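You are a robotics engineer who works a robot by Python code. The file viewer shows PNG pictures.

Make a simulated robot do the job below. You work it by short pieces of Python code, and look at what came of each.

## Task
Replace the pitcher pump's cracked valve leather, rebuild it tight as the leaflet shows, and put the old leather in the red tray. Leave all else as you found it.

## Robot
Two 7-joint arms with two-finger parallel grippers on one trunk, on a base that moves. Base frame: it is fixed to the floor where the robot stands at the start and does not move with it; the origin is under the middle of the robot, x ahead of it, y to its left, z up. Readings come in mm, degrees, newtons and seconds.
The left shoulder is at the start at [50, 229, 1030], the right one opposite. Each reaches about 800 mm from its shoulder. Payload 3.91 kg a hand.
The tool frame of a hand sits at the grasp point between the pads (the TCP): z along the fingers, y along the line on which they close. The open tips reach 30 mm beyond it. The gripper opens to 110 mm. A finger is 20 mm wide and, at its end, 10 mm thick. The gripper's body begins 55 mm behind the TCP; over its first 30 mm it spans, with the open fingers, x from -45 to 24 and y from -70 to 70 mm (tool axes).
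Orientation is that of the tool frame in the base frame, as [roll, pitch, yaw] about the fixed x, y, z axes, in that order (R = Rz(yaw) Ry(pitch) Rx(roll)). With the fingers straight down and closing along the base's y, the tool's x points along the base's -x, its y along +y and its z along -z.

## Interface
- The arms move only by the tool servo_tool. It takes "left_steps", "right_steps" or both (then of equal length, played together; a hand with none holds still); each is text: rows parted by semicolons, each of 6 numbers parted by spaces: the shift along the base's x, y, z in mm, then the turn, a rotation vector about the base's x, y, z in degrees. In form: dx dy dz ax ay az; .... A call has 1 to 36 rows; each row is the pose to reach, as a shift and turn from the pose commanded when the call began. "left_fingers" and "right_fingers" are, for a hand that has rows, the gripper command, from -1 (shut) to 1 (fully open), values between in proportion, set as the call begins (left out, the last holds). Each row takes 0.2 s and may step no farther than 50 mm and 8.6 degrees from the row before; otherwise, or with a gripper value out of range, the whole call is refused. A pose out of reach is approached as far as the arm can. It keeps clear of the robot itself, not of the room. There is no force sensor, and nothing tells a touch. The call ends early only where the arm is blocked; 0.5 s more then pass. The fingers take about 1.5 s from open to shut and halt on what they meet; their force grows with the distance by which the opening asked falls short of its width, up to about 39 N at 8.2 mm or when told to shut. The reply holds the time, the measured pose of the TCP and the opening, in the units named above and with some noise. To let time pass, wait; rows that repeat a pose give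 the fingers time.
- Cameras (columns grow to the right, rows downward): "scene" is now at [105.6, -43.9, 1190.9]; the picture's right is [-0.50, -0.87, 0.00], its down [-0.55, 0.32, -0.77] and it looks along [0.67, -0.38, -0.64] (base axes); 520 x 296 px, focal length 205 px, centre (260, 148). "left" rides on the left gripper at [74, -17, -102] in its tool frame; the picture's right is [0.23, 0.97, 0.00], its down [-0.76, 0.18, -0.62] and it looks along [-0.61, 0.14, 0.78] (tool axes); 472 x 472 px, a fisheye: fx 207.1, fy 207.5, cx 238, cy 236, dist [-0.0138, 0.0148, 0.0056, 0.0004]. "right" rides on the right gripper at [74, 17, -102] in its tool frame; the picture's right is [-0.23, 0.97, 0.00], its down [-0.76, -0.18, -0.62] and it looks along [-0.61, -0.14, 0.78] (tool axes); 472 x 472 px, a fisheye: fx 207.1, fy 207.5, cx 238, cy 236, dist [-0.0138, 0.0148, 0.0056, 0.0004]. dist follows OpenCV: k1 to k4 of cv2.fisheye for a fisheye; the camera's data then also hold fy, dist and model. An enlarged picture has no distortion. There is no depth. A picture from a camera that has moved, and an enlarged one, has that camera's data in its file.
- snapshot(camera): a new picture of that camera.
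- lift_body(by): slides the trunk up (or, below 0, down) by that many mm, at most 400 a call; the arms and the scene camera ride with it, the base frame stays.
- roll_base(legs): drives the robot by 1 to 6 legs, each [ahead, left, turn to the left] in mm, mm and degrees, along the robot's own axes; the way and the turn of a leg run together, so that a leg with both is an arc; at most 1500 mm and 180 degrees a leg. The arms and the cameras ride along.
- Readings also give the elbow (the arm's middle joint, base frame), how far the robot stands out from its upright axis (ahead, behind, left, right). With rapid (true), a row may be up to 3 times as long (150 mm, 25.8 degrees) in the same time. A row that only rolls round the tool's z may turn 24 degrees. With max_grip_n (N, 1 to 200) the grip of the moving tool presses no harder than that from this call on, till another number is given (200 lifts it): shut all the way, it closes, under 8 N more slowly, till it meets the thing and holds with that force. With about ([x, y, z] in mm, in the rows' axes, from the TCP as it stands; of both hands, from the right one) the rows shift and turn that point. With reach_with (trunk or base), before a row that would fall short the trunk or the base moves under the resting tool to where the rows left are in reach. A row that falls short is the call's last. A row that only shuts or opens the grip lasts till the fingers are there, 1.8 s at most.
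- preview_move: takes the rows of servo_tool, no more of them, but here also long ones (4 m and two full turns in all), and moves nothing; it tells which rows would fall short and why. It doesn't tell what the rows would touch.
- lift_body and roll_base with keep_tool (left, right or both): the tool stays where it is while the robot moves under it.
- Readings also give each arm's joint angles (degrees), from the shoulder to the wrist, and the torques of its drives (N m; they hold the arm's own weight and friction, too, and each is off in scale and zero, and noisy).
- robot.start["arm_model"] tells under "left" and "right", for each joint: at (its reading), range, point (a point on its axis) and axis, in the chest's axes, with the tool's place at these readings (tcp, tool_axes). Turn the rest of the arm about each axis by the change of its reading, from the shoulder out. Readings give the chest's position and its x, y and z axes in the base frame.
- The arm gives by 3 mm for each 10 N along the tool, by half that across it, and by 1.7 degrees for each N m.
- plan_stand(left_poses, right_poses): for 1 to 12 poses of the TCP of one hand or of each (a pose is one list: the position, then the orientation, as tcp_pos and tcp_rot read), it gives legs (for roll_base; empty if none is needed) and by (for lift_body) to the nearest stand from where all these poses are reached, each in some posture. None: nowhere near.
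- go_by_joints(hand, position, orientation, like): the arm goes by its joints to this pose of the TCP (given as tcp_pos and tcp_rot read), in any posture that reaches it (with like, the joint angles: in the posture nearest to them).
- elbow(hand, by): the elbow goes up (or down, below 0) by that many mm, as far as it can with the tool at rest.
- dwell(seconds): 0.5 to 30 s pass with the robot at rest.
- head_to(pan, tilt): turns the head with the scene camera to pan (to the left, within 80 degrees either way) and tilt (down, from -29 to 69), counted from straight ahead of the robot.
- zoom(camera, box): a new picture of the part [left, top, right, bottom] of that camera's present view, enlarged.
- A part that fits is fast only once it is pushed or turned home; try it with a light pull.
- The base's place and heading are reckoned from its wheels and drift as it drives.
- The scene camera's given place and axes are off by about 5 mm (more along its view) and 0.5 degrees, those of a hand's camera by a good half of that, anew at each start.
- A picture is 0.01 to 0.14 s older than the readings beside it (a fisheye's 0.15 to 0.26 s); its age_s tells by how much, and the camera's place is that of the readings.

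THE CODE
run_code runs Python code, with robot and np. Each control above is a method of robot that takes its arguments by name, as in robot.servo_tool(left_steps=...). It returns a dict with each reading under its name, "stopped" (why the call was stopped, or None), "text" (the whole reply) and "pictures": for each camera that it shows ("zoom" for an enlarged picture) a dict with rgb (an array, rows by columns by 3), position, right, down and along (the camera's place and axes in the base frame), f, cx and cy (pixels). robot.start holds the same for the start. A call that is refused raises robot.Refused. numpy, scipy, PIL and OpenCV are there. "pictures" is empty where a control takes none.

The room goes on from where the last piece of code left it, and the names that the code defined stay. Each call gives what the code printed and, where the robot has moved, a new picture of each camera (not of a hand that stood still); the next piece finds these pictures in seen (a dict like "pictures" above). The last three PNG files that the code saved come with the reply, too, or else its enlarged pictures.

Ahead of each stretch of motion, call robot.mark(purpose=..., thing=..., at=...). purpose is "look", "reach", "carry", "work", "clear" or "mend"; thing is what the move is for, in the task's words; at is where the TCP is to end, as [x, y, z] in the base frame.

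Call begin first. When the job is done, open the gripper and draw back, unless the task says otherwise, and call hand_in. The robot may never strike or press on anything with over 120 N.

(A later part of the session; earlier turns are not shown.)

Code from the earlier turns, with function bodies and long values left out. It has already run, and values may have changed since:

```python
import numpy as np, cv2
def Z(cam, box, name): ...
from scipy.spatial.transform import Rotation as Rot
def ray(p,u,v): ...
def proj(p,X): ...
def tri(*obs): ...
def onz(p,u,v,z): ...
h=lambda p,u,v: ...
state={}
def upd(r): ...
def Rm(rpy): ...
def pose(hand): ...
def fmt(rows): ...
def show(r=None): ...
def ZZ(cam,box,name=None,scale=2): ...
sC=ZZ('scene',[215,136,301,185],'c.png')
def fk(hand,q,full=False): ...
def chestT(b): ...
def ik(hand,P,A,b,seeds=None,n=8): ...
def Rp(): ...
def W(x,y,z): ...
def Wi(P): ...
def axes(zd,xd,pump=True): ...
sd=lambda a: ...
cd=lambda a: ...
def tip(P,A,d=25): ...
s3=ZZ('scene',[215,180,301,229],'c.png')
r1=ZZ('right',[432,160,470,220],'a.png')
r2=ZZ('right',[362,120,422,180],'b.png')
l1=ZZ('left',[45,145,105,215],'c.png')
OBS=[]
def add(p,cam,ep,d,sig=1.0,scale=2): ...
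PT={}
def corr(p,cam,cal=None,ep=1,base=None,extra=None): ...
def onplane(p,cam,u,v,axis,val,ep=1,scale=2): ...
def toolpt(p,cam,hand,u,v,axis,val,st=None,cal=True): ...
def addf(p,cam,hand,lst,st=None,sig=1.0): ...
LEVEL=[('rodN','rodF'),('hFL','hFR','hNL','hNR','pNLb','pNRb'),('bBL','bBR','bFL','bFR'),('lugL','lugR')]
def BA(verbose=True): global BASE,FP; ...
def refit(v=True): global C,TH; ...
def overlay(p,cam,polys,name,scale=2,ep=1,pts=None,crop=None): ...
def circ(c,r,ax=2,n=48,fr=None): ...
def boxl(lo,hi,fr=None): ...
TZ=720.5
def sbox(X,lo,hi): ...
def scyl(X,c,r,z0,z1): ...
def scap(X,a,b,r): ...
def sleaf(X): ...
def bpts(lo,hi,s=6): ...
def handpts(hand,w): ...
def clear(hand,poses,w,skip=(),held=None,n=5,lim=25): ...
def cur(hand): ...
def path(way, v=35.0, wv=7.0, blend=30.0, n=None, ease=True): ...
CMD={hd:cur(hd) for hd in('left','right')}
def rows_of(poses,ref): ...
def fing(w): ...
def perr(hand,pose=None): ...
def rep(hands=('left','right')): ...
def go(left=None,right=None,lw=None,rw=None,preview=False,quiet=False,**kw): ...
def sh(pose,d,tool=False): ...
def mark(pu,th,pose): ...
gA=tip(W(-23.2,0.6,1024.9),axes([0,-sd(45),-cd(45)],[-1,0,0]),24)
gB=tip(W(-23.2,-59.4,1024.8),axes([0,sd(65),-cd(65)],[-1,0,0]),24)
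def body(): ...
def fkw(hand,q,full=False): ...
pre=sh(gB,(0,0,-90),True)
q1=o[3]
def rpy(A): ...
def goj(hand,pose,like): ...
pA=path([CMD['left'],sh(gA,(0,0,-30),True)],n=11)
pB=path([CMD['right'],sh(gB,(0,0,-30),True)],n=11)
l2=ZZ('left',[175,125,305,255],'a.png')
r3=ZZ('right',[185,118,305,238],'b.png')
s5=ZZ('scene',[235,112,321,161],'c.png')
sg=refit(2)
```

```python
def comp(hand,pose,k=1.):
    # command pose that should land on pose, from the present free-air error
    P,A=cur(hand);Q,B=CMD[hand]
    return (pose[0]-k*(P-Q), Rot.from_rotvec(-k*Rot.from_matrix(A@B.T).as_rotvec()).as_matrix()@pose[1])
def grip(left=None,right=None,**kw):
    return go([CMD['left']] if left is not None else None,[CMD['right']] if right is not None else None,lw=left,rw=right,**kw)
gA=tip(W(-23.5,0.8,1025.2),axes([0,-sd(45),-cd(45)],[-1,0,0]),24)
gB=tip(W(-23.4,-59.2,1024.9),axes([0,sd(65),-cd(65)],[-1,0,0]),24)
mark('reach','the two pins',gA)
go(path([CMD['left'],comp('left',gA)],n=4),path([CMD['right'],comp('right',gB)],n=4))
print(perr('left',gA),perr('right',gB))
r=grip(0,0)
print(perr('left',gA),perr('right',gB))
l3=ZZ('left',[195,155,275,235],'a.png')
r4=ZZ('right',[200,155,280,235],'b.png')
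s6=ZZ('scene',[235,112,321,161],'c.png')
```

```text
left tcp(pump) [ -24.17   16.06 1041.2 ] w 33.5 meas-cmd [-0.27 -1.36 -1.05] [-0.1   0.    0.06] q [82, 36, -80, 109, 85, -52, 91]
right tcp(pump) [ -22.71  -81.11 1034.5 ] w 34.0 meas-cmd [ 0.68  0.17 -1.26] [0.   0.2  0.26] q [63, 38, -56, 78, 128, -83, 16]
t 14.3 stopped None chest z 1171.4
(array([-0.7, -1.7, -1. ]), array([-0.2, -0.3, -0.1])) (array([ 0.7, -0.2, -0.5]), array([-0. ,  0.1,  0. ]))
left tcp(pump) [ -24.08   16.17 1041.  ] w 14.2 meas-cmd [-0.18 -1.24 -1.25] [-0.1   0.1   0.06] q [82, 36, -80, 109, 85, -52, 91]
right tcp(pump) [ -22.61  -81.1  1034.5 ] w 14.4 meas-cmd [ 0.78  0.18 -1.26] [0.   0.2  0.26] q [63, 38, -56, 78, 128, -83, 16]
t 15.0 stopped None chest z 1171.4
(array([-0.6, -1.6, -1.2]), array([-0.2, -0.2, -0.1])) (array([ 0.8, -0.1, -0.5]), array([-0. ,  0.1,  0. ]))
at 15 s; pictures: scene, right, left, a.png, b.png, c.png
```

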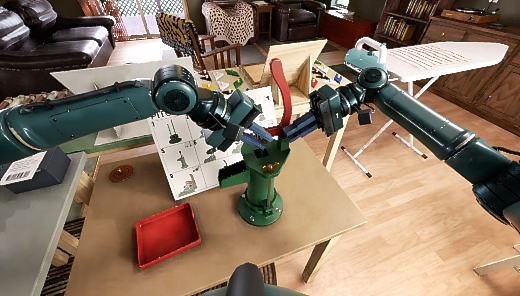

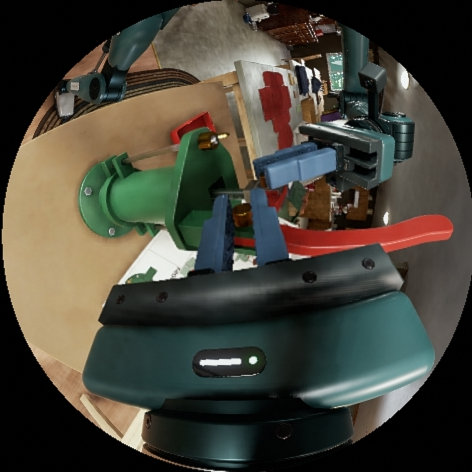

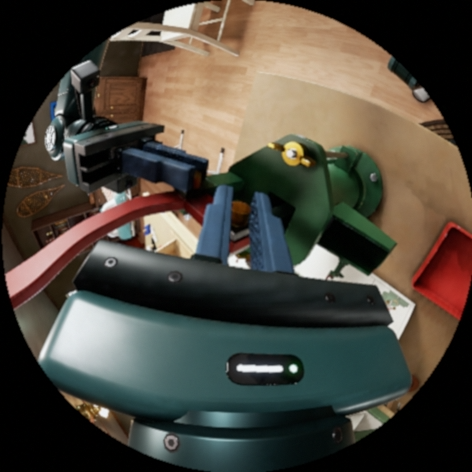

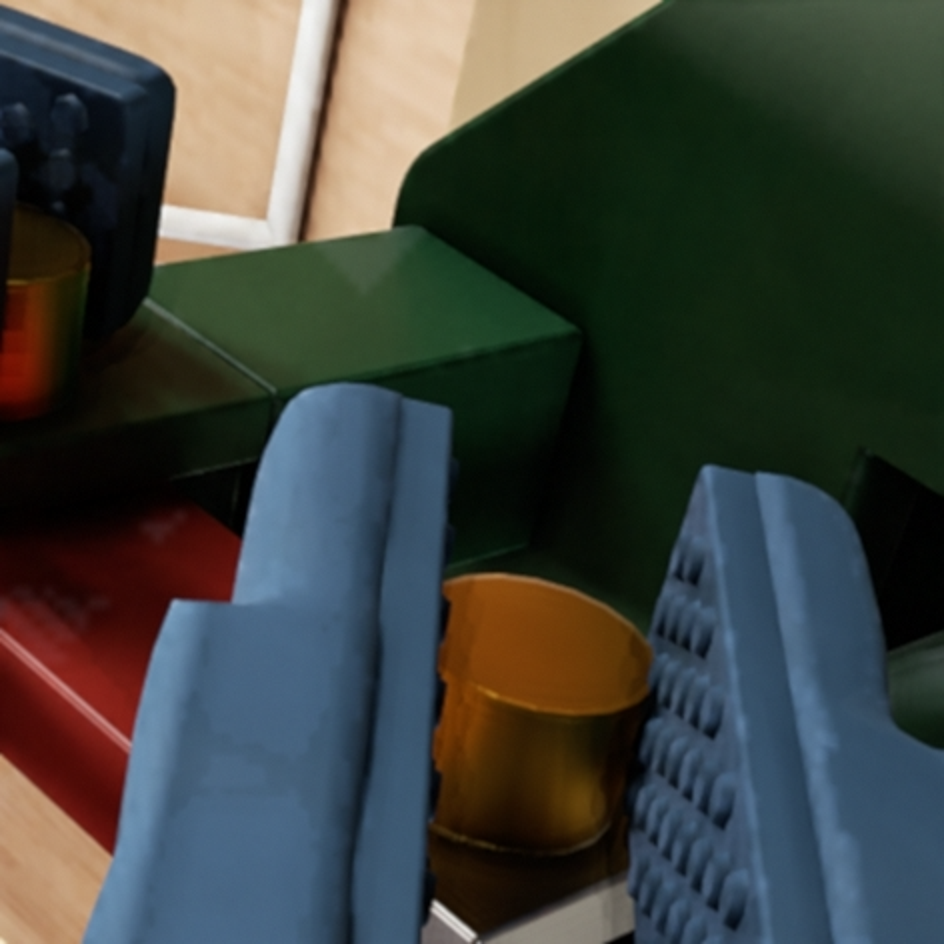

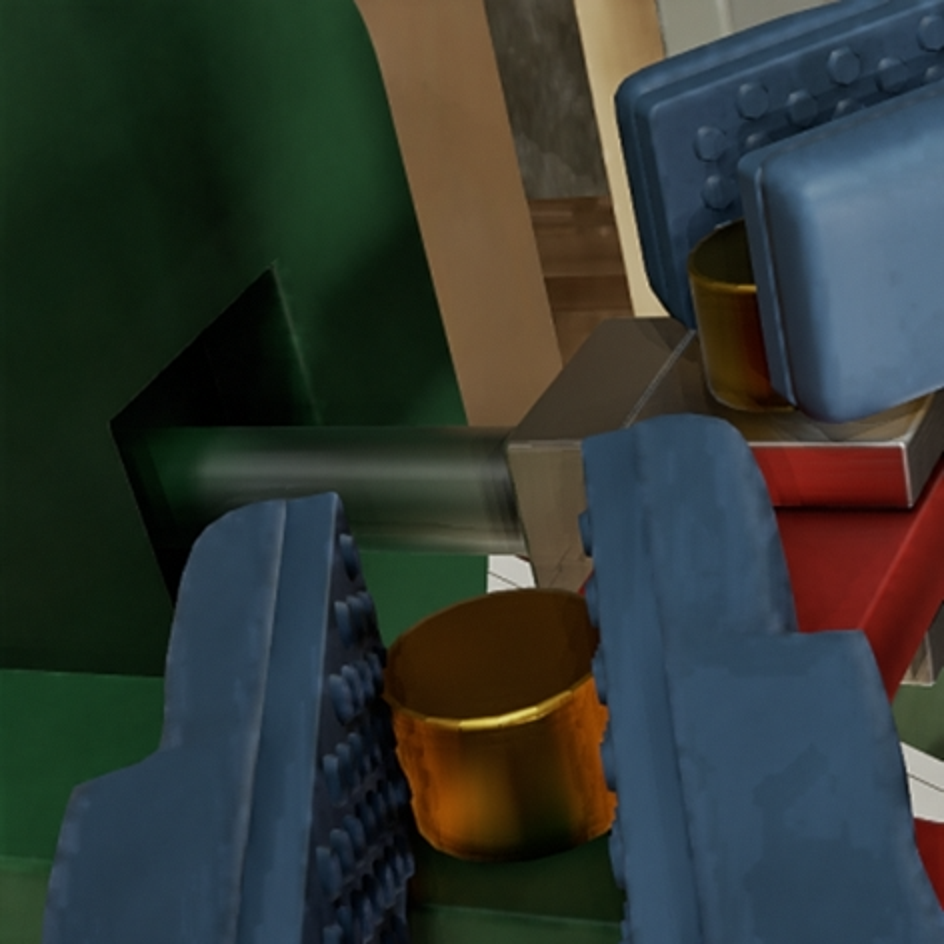

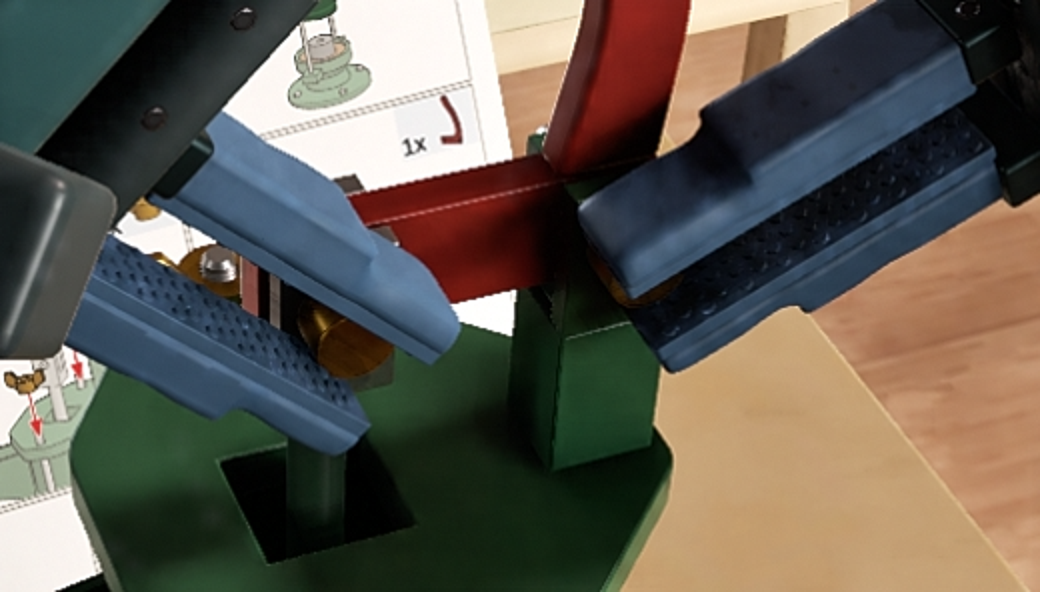

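```python
REC={}
REC['pinA_in']=cur('left'); REC['pinB_in']=cur('right')
t=sh(CMD['left'],(-46,0,0))
mark('work','plunger pin',t)
r=go(path([CMD['left'],t],n=8))
s7=ZZ('scene',[235,112,321,161],'c.png')
l4=ZZ('left',[185,170,305,290],'a.png')
r5=ZZ('right',[200,110,300,210],'b.png')
```

```text
left tcp(pump) [ -69.77   17.32 1042.  ] w 14.2 meas-cmd [ 0.12 -0.1  -0.25] [-0.1  -0.    0.16] q [82, 35, -80, 118, 78, -53, 102]
t 16.8 stopped None chest z 1171.4
at 17 s; pictures: scene, left, c.png, a.png, b.png
```

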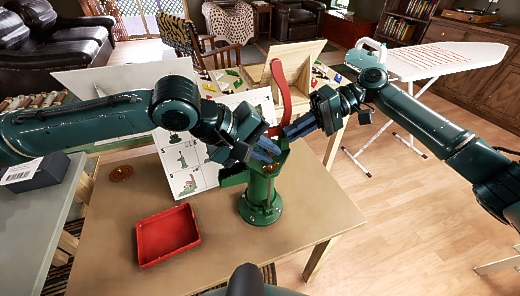

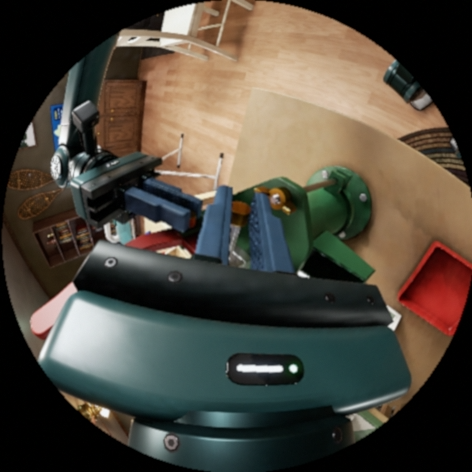

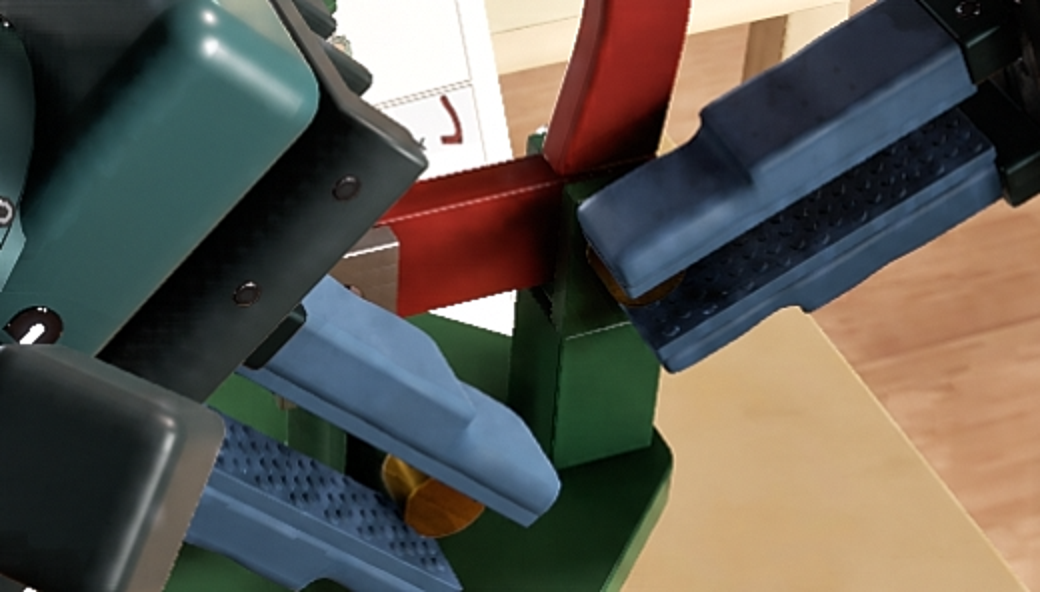

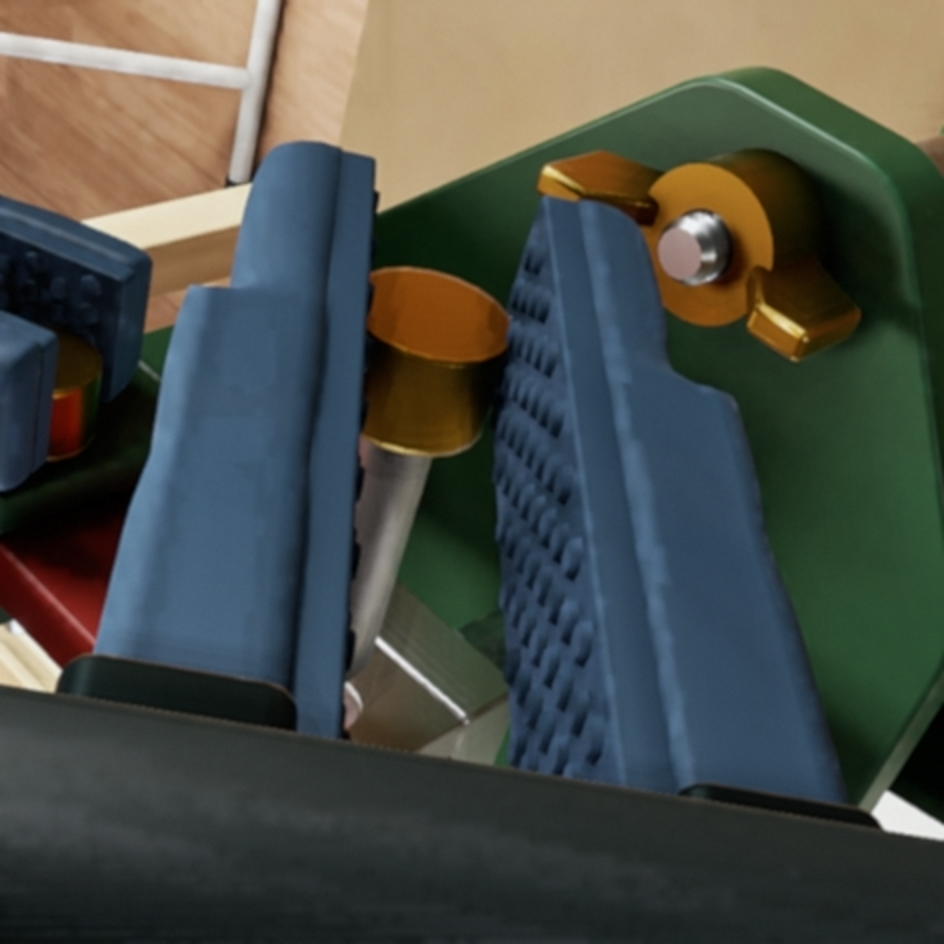

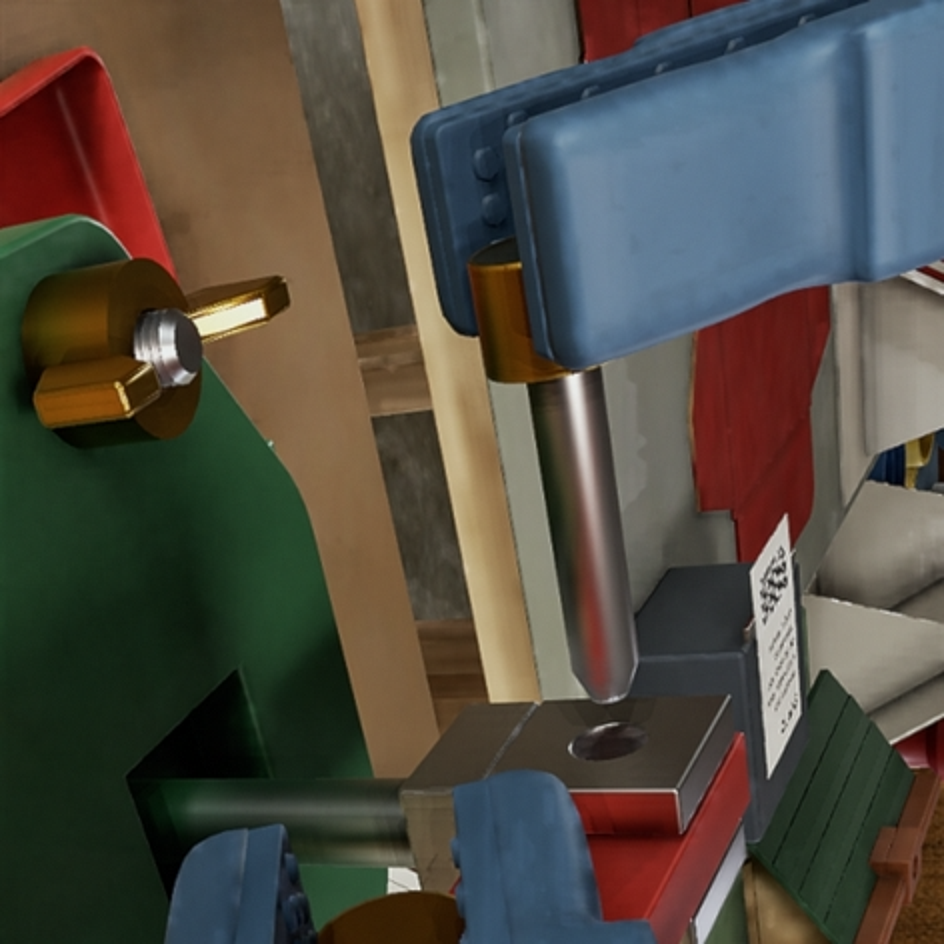

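```python
def inhand(hand,Po,Ao,pose=None):
    P,A=pose or cur(hand); return A.T@(Po-P),A.T@Ao
def frame_of(hand,ih,pose=None):
    P,A=pose or cur(hand); Po=P+A@ih[0]; Ao=A@ih[1]
    return lambda v:Po+Ao@np.array(v,float)
def pinmodel(fr): return [circ((0,0,0),8,0,fr=fr),circ((11,0,0),8,0,fr=fr),circ((11,0,0),4,0,fr=fr),circ((45,0,0),4,0,fr=fr),circ((49,0,0),2.5,0,fr=fr)]
ihA=inhand('left',PT['pinA'],Rp(),REC['pinA_in']); ihB=inhand('right',PT['pinB'],Rp(),REC['pinB_in']); print(ihA[0],ihB[0])
fr=frame_of('left',ihA)
overlay(r5,'right',pinmodel(fr)+[circ((-11.3,0.5,1025.2),4.4,0)],'a.png'); overlay(l4,'left',pinmodel(fr),'b.png')
DOWN=axes([0,0,-1],[-1,0,0])
dA=tip(W(-130,140,TZ+0.3),DOWN,30); dB=tip(W(-130,-112,TZ+2.0),DOWN,30)
pA=path([CMD['left'],(W(-120,110,1020),axes([0,-sd(20),-cd(20)],[-1,0,0])),sh(dA,(0,0,150)),sh(dA,(0,0,10))],blend=50)
print(len(pA),clear('left',pA+[dA],14))
tB=sh(CMD['right'],(-46,0,0))
pB=path([tB,(W(-120,-120,1010),axes([0,sd(35),-cd(35)],[-1,0,0])),sh(dB,(0,0,120)),sh(dB,(0,0,10))],blend=50)
print(len(pB),clear('right',pB+[dB],14))
go(pA+[dA],[tB]+pB+[dB],preview=True)
```

```text
[-1.4  0.4 22. ] [-0.2  0.6 23.9]
14 [('finger/table', 0.3, 14), ('body/cap', 18.4, 9), ('finger/nutN', 19.7, 0)]
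15 [('finger/table', 2.0, 15), ('wrist/cap', 4.1, 13), ('body/cap', 7.6, 9), ('body/nutN', 22.2, 10)]
17 rows: every row is in reach
at 17 s; pictures: scene, a.png, b.png
```

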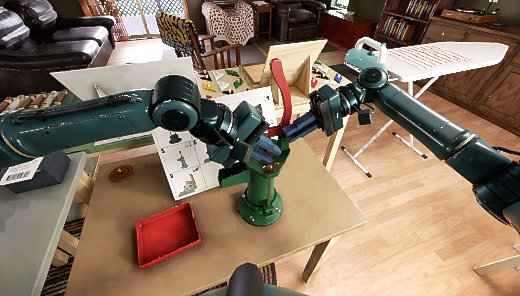

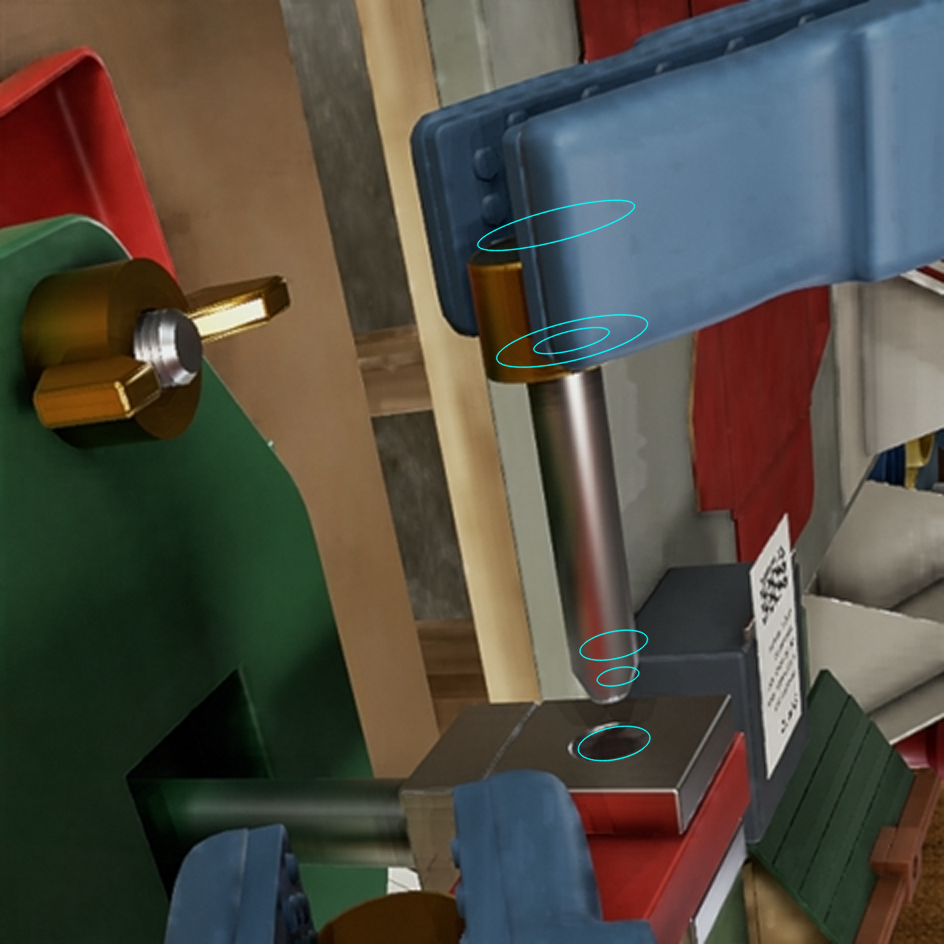

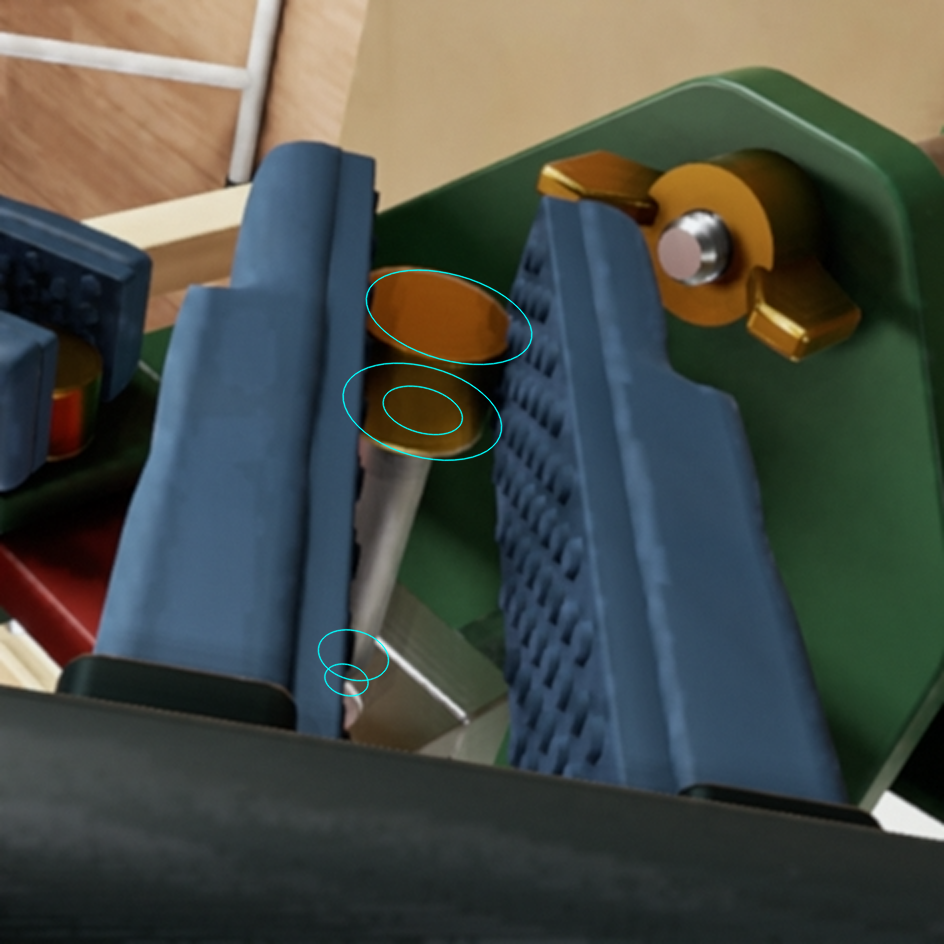

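```python
dA=tip(W(-130,140,TZ+1.6),DOWN,30); dB=tip(W(-130,-130,TZ+2.0),DOWN,30)
pA=path([CMD['left'],(W(-125,110,1020),axes([0,-sd(20),-cd(20)],[-1,0,0])),sh(dA,(0,0,150)),sh(dA,(0,0,12))],blend=50)
tB=sh(CMD['right'],(-48,0,0))
mark('work','pivot pin',tB)
r=go(pA,path([CMD['right'],tB],n=9))
s7=ZZ('scene',[235,112,321,161],'c.png')
l5=ZZ('left',[150,140,330,320],'a.png')
r6=ZZ('right',[185,170,305,290],'b.png')
```

```text
left tcp(pump) [-130.12  140.59  764.2 ] w 14.2 meas-cmd [-0.12  0.59  0.1 ] [0.   0.   0.12] q [70, 26, -111, 111, 61, -70, 111]
right tcp(pump) [ -71.97  -82.12 1034.9 ] w 14.4 meas-cmd [-0.57 -0.85 -0.86] [-0.1   0.2   0.16] q [58, 46, -53, 91, 130, -80, 19]
t 20.0 stopped None chest z 1169.6
at 20 s; pictures: scene, right, left, c.png, a.png, b.png
```

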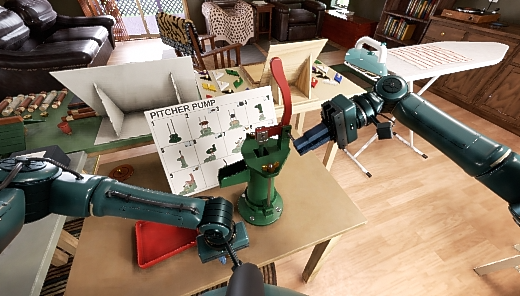

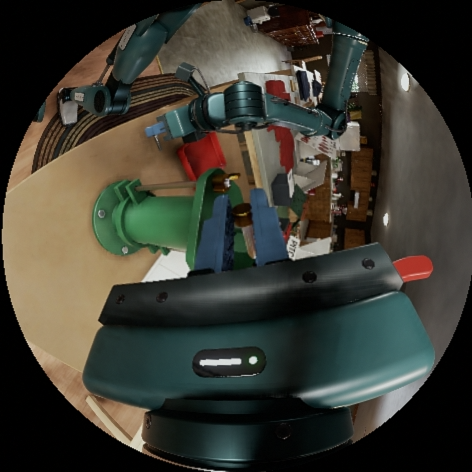

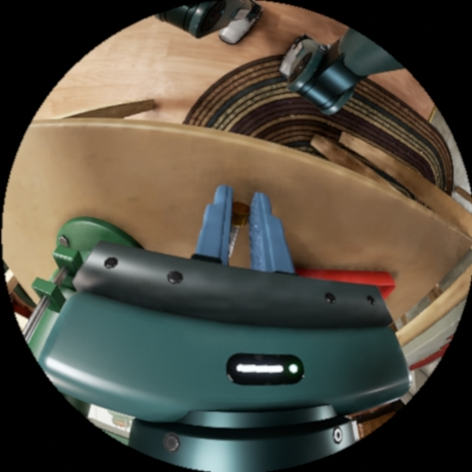

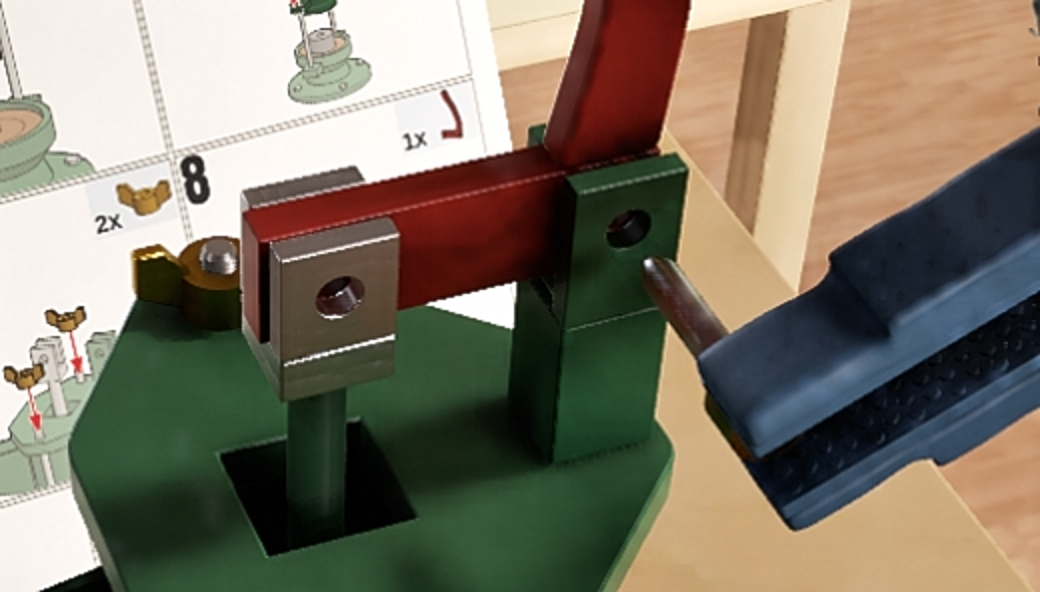

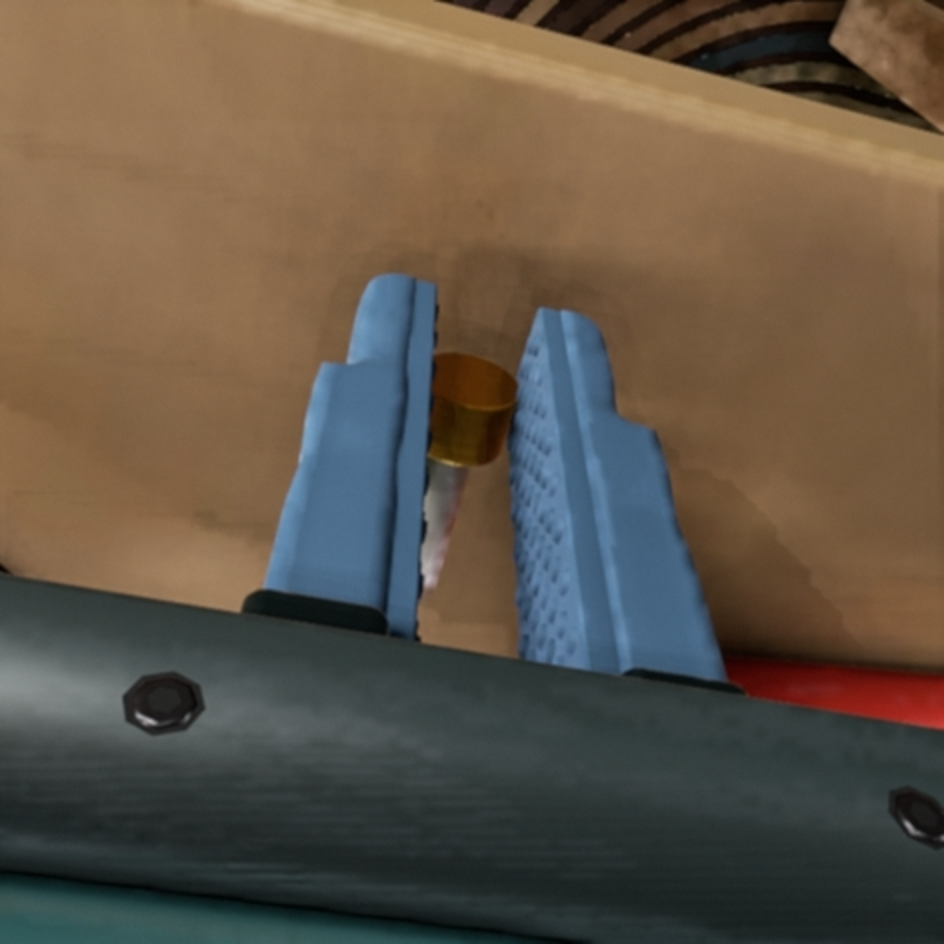

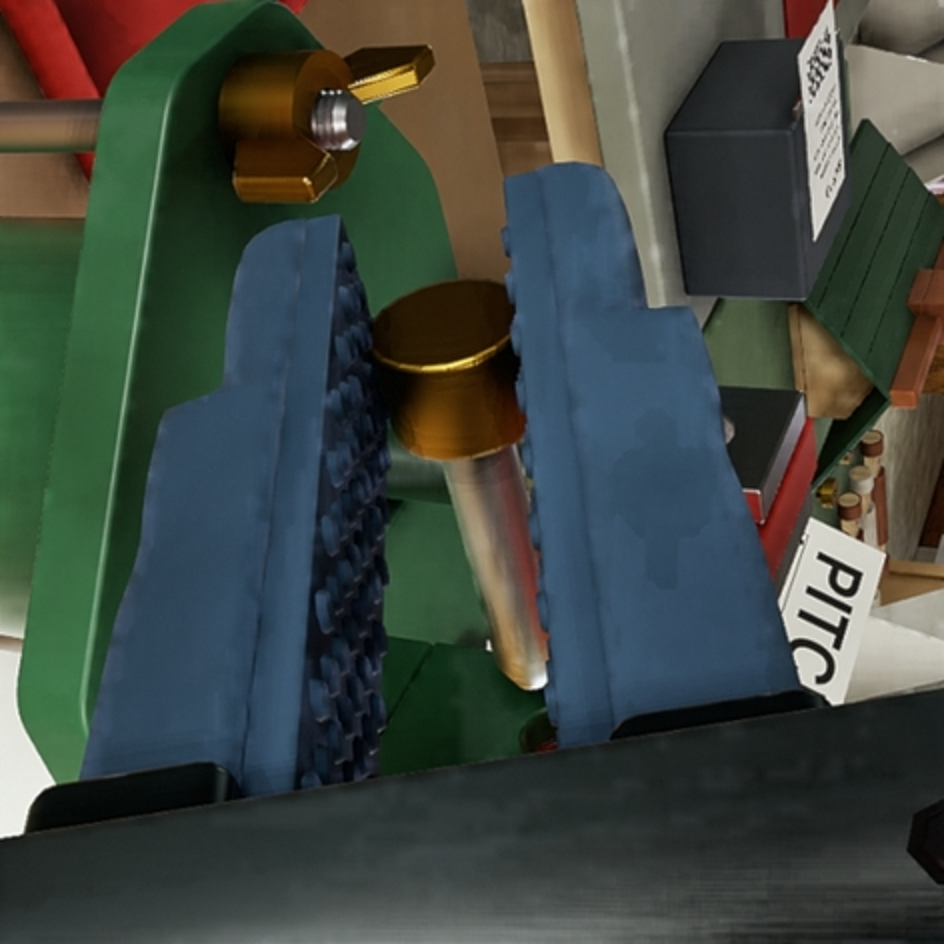

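```python
print('holeA',onplane(s7,'scene',340,297,0,-11.3),'holeB',onplane(s7,'scene',628,229,0,-11.3))
l6=ZZ('left',[52,208,112,268]); r7=ZZ('right',[85,175,165,255])
M=[circ((0,0,720.5),75),(circ((0,0,730.5),74),1),(circ((0,0,787),49),2),(circ((0,0,771),49),2)]
overlay(l6,'left',M,'a.png'); overlay(r7,'right',M,'b.png')
```

```text
holeA [ -11.3   -0.3 1024.8] holeB [ -11.3  -60.4 1024.9]
at 20 s; pictures: a.png, b.png
```

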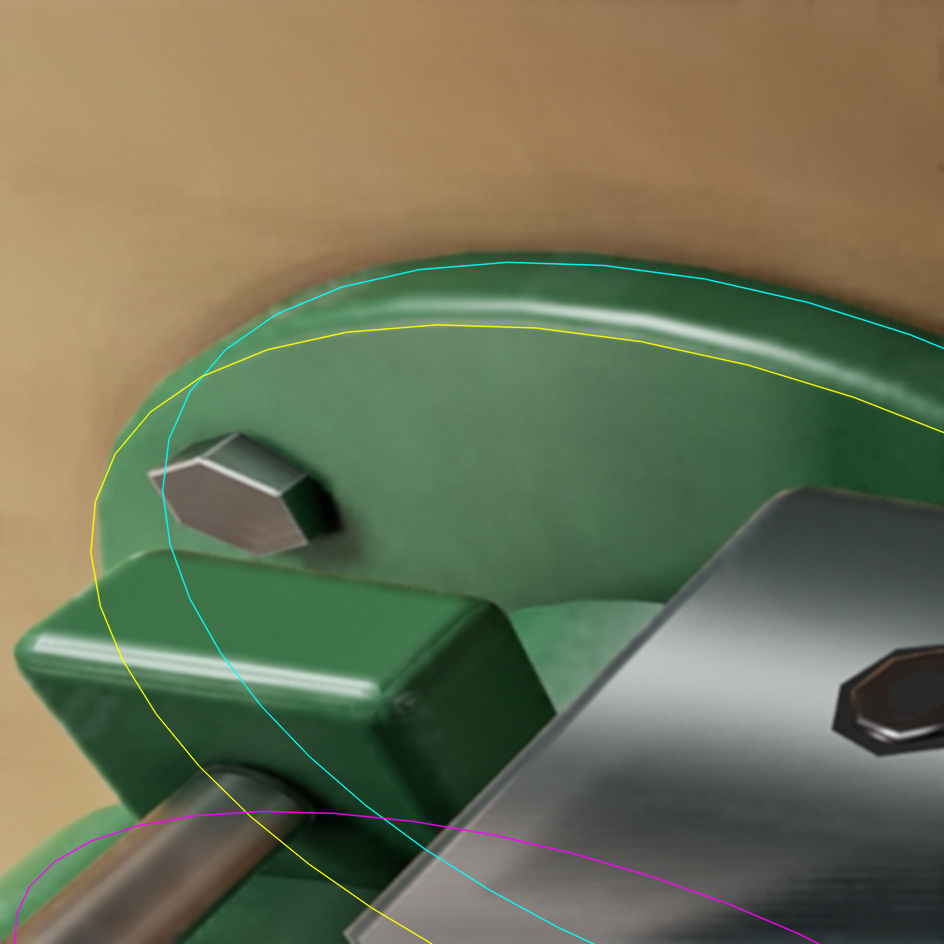

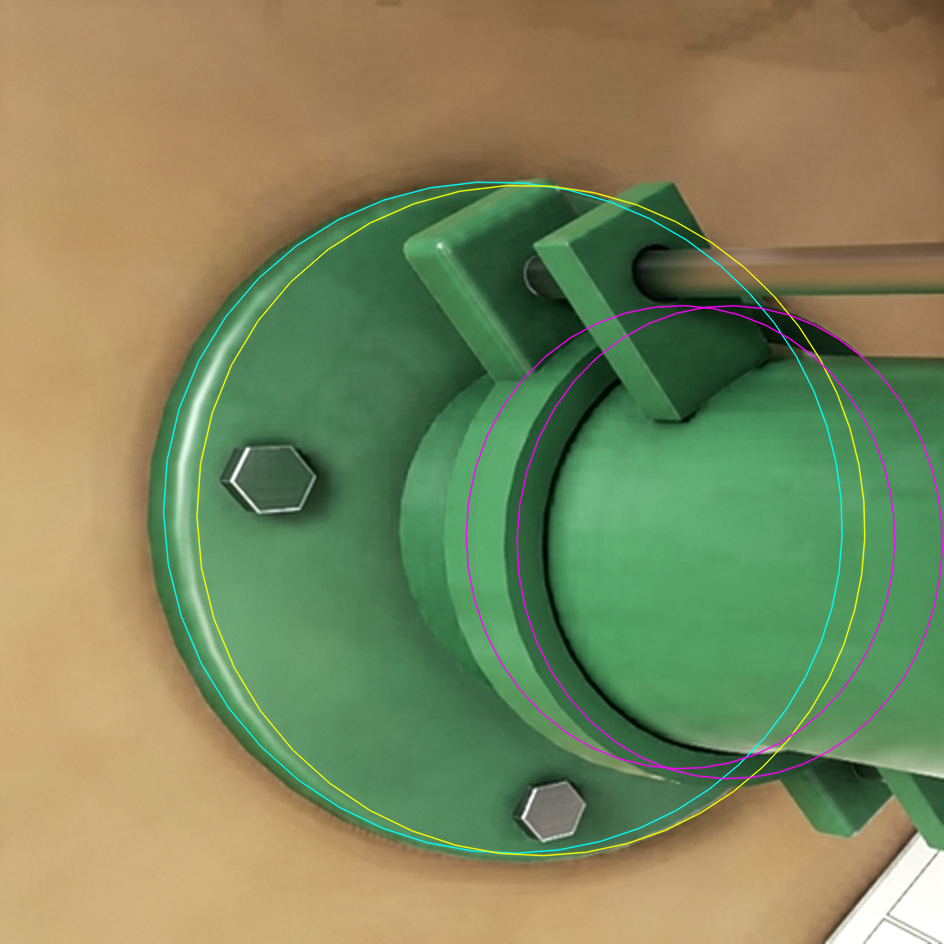

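```python
add(l6,'left',1,dict(bFR=(230,506)),sig=2)
add(r7,'right',1,dict(bFR=(274,479),bBR=(556,811),lugR=(571,246),lugL=(675,183)),sig=1.2)
sg=refit(1)
def rad(p,cam,u,v,z,ep=1,c=(0,0)): X=onplane(p,cam,u,v,2,z,ep); return np.hypot(X[0]-c[0],X[1]-c[1])
for z in (716,718,720,722,728):
    print(z,np.array([rad(l6,'left',520,251,z),rad(l6,'left',800,288,z),rad(r7,'right',149,510,z),rad(r7,'right',203,335,z),rad(s3,'scene',555,564,z),rad(sC,'scene',535,558,z,0),rad(r2,'right',76,660,z)]),'sides',np.array([rad(r7,'right',520,859,z),rad(s3,'scene',278,310,z),rad(s3,'scene',825,310,z)]))
for n in ['bFR','bBR','bFL','bBL','lugR','lugL','rodN','rodF','pinA','pinB']: print(n,Wi(PT[n]))
```

```text
scene [-0.58 -4.48  2.27 -0.31 -0.49 -0.79] +- [1.23 1.   0.67 0.12 0.14 0.08]
left [-1.21  0.49  2.58  0.1  -0.2  -0.2 ] +- [0.37 0.42 0.44 0.13 0.1  0.08]
right [-3.34 -1.44 -2.99 -0.44  0.11 -0.09] +- [0.35 0.37 0.42 0.11 0.07 0.06]
base [ 1.93  0.26 -0.3 ] finger [ 9.82  0.95 30.2 ]
0 scene rms 0.74 [('nNLt', [-0.4, 2.8])]
1 scene rms 1.05 [('pNLt', [2.9, 1.2]), ('cNLt', [-0.7, 2.2])]
3 right rms 0.91 [('hFR', [-2.3, 1.0]), ('cNRt', [1.3, -2.2])]
5 scene rms 0.85 [('bFL', [-0.3, 2.2])]
7 right rms 1.12 [('bFL', [-0.6, 2.7])]
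11 left rms 0.93 [('cNRt', [-2.5, -1.1])]
12 right rms 0.90 [('f', [2.2, 1.6]), ('f', [1.9, 2.7])]
13 scene rms 0.95 [('rodF', [1.0, 2.3]), ('f', [-1.7, -2.4]), ('f', [0.5, 2.2])]
[ 531.5 -277.5    0. ] -7.112395342385792
716 [73.5 72.4 74.8 74.2 73.7 71.4 72. ] sides [77.1 75.5 76.5]
718 [74.6 74.2 75.6 75.  74.7 73.1 73. ] sides [76.7 75.3 76.3]
720 [75.8 76.1 76.4 75.7 75.6 74.8 74.1] sides [76.4 75.1 76. ]
722 [77.1 78.  77.2 76.4 76.6 76.6 75.1] sides [76.  74.9 75.8]
728 [81.2 83.7 79.6 78.6 79.5 81.7 78.4] sides [75.  74.5 75.3]
bFR [-44.3 -44.7 734.8]
bBR [ 44.2 -44.6 735. ]
bFL [-45.2  44.1 735.1]
bBL [ 44.1  44.1 735. ]
lugR [-73.5 -12.4 812.3]
lugL [-73.6  11.3 812.3]
rodN [-62.1   0.  981.5]
rodF [ 62.1   0.  981.3]
pinA [ -22.6    0.9 1025.2]
pinB [ -22.4  -59.2 1024.9]
at 20 s; pictures: none, as the robot has not moved
```

```python
TZ=718.
DOWN=axes([0,0,-1],[-1,0,0])
dA=tip(W(-130,140,TZ+1.3),DOWN,30); dB=tip(W(-130,-130,TZ+1.7),DOWN,30)
pB=path([CMD['right'],(W(-120,-130,1010),axes([0,sd(35),-cd(35)],[-1,0,0])),sh(dB,(0,0,120)),sh(dB,(0,0,8))],blend=50)
pB+=path([pB[-1],dB],n=3,ease=False)
print(clear('right',pB,14))
mark('carry','the two pins',dB)
r=go(path([CMD['left'],dA],n=5),pB)
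l7=ZZ('left',[185,170,305,290],'a.png')
r8=ZZ('right',[185,170,305,290],'b.png')
```

```text
[('finger/table', 1.7, 17), ('body/cap', 7.6, 9), ('wrist/cap', 14.5, 13)]
left tcp(pump) [-128.69  139.72  750.9 ] w 14.2 meas-cmd [ 1.31 -0.28  1.6 ] [-0.1  -0.1   0.11] q [68, 26, -112, 108, 60, -69, 110]
right tcp(pump) [-131.17 -130.37  750.  ] w 14.4 meas-cmd [-1.17 -0.37  0.3 ] [ 0.1  -0.1   0.01] q [54, 43, -86, 99, 60, -74, 42]
t 24.0 stopped None chest z 1172.3
at 24 s; pictures: scene, right, left, a.png, b.png
```

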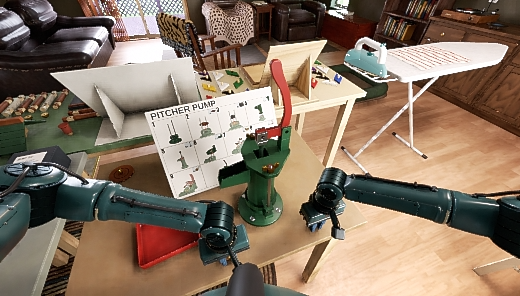

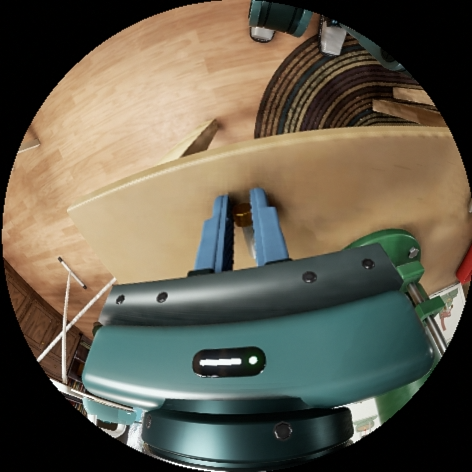

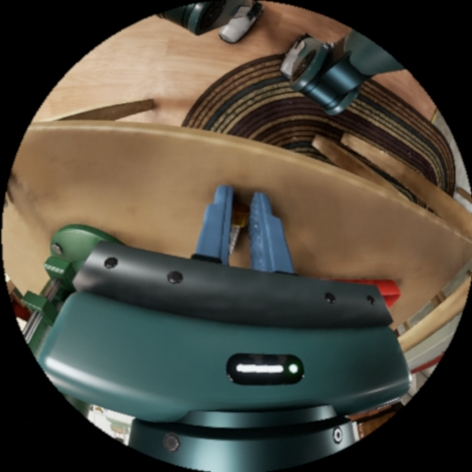

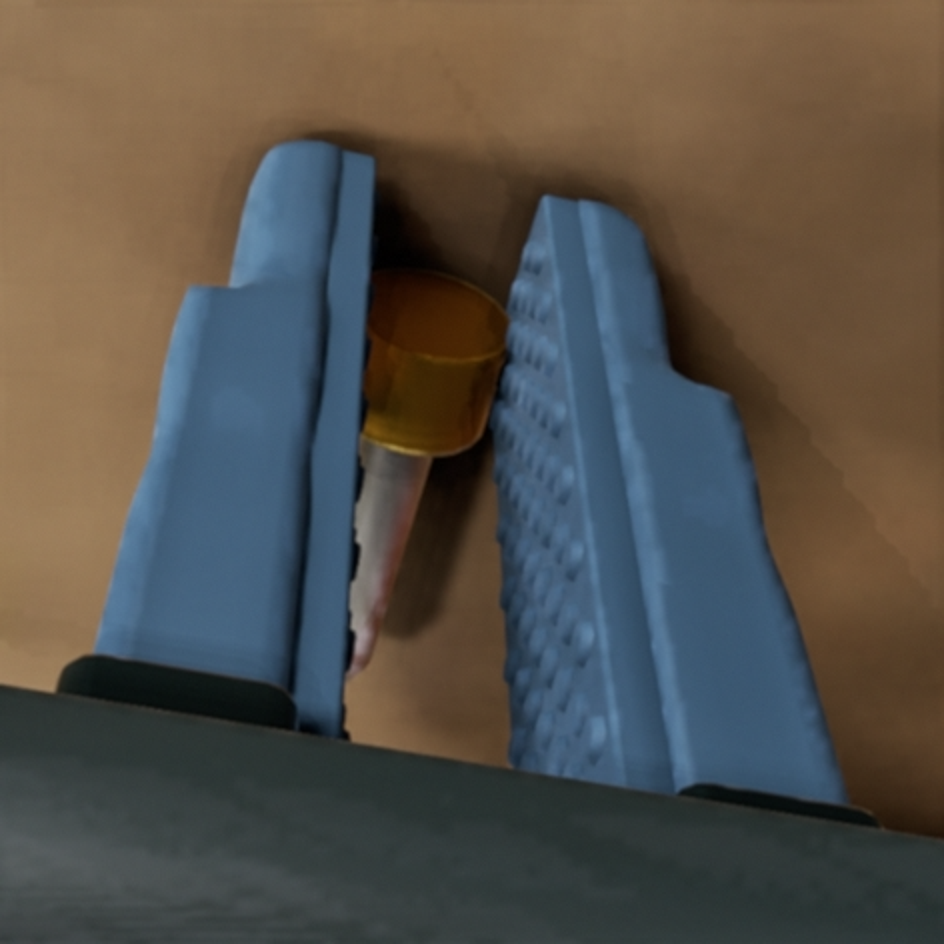

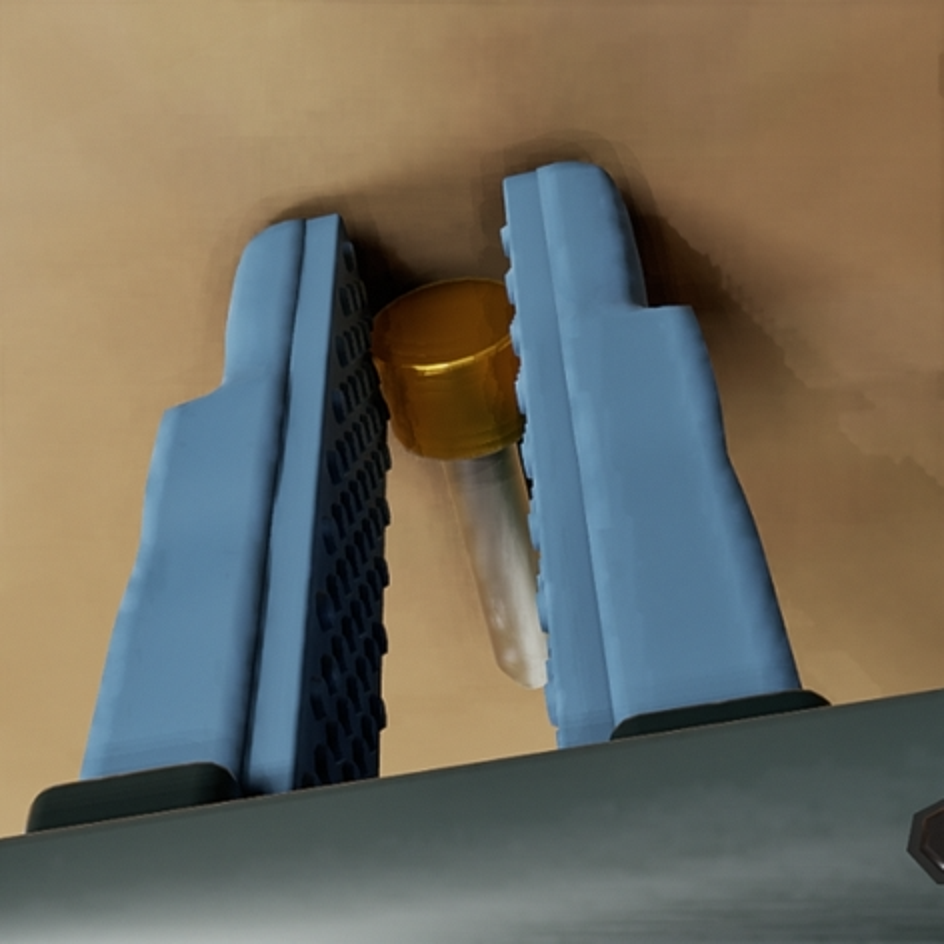

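```python
mark('clear','the two pins',dB)
r=grip(23,23)
REC['pinA_down']=cur('left'); REC['pinB_down']=cur('right')
l8=ZZ('left',[185,170,305,290],'a.png')
r9=ZZ('right',[185,170,305,290],'b.png')
```

```text
left tcp(pump) [-130.25  140.93  749.4 ] w 23.5 meas-cmd [-0.25  0.93  0.1 ] [ 0.   -0.1   0.11] q [68, 26, -112, 108, 60, -69, 110]
right tcp(pump) [-129.99 -130.93  750.8 ] w 23.3 meas-cmd [ 0.01 -0.93  1.1 ] [-0.   -0.1  -0.19] q [54, 43, -86, 99, 60, -74, 42]
t 24.6 stopped None chest z 1172.2
at 25 s; pictures: scene, right, left, a.png, b.png
```

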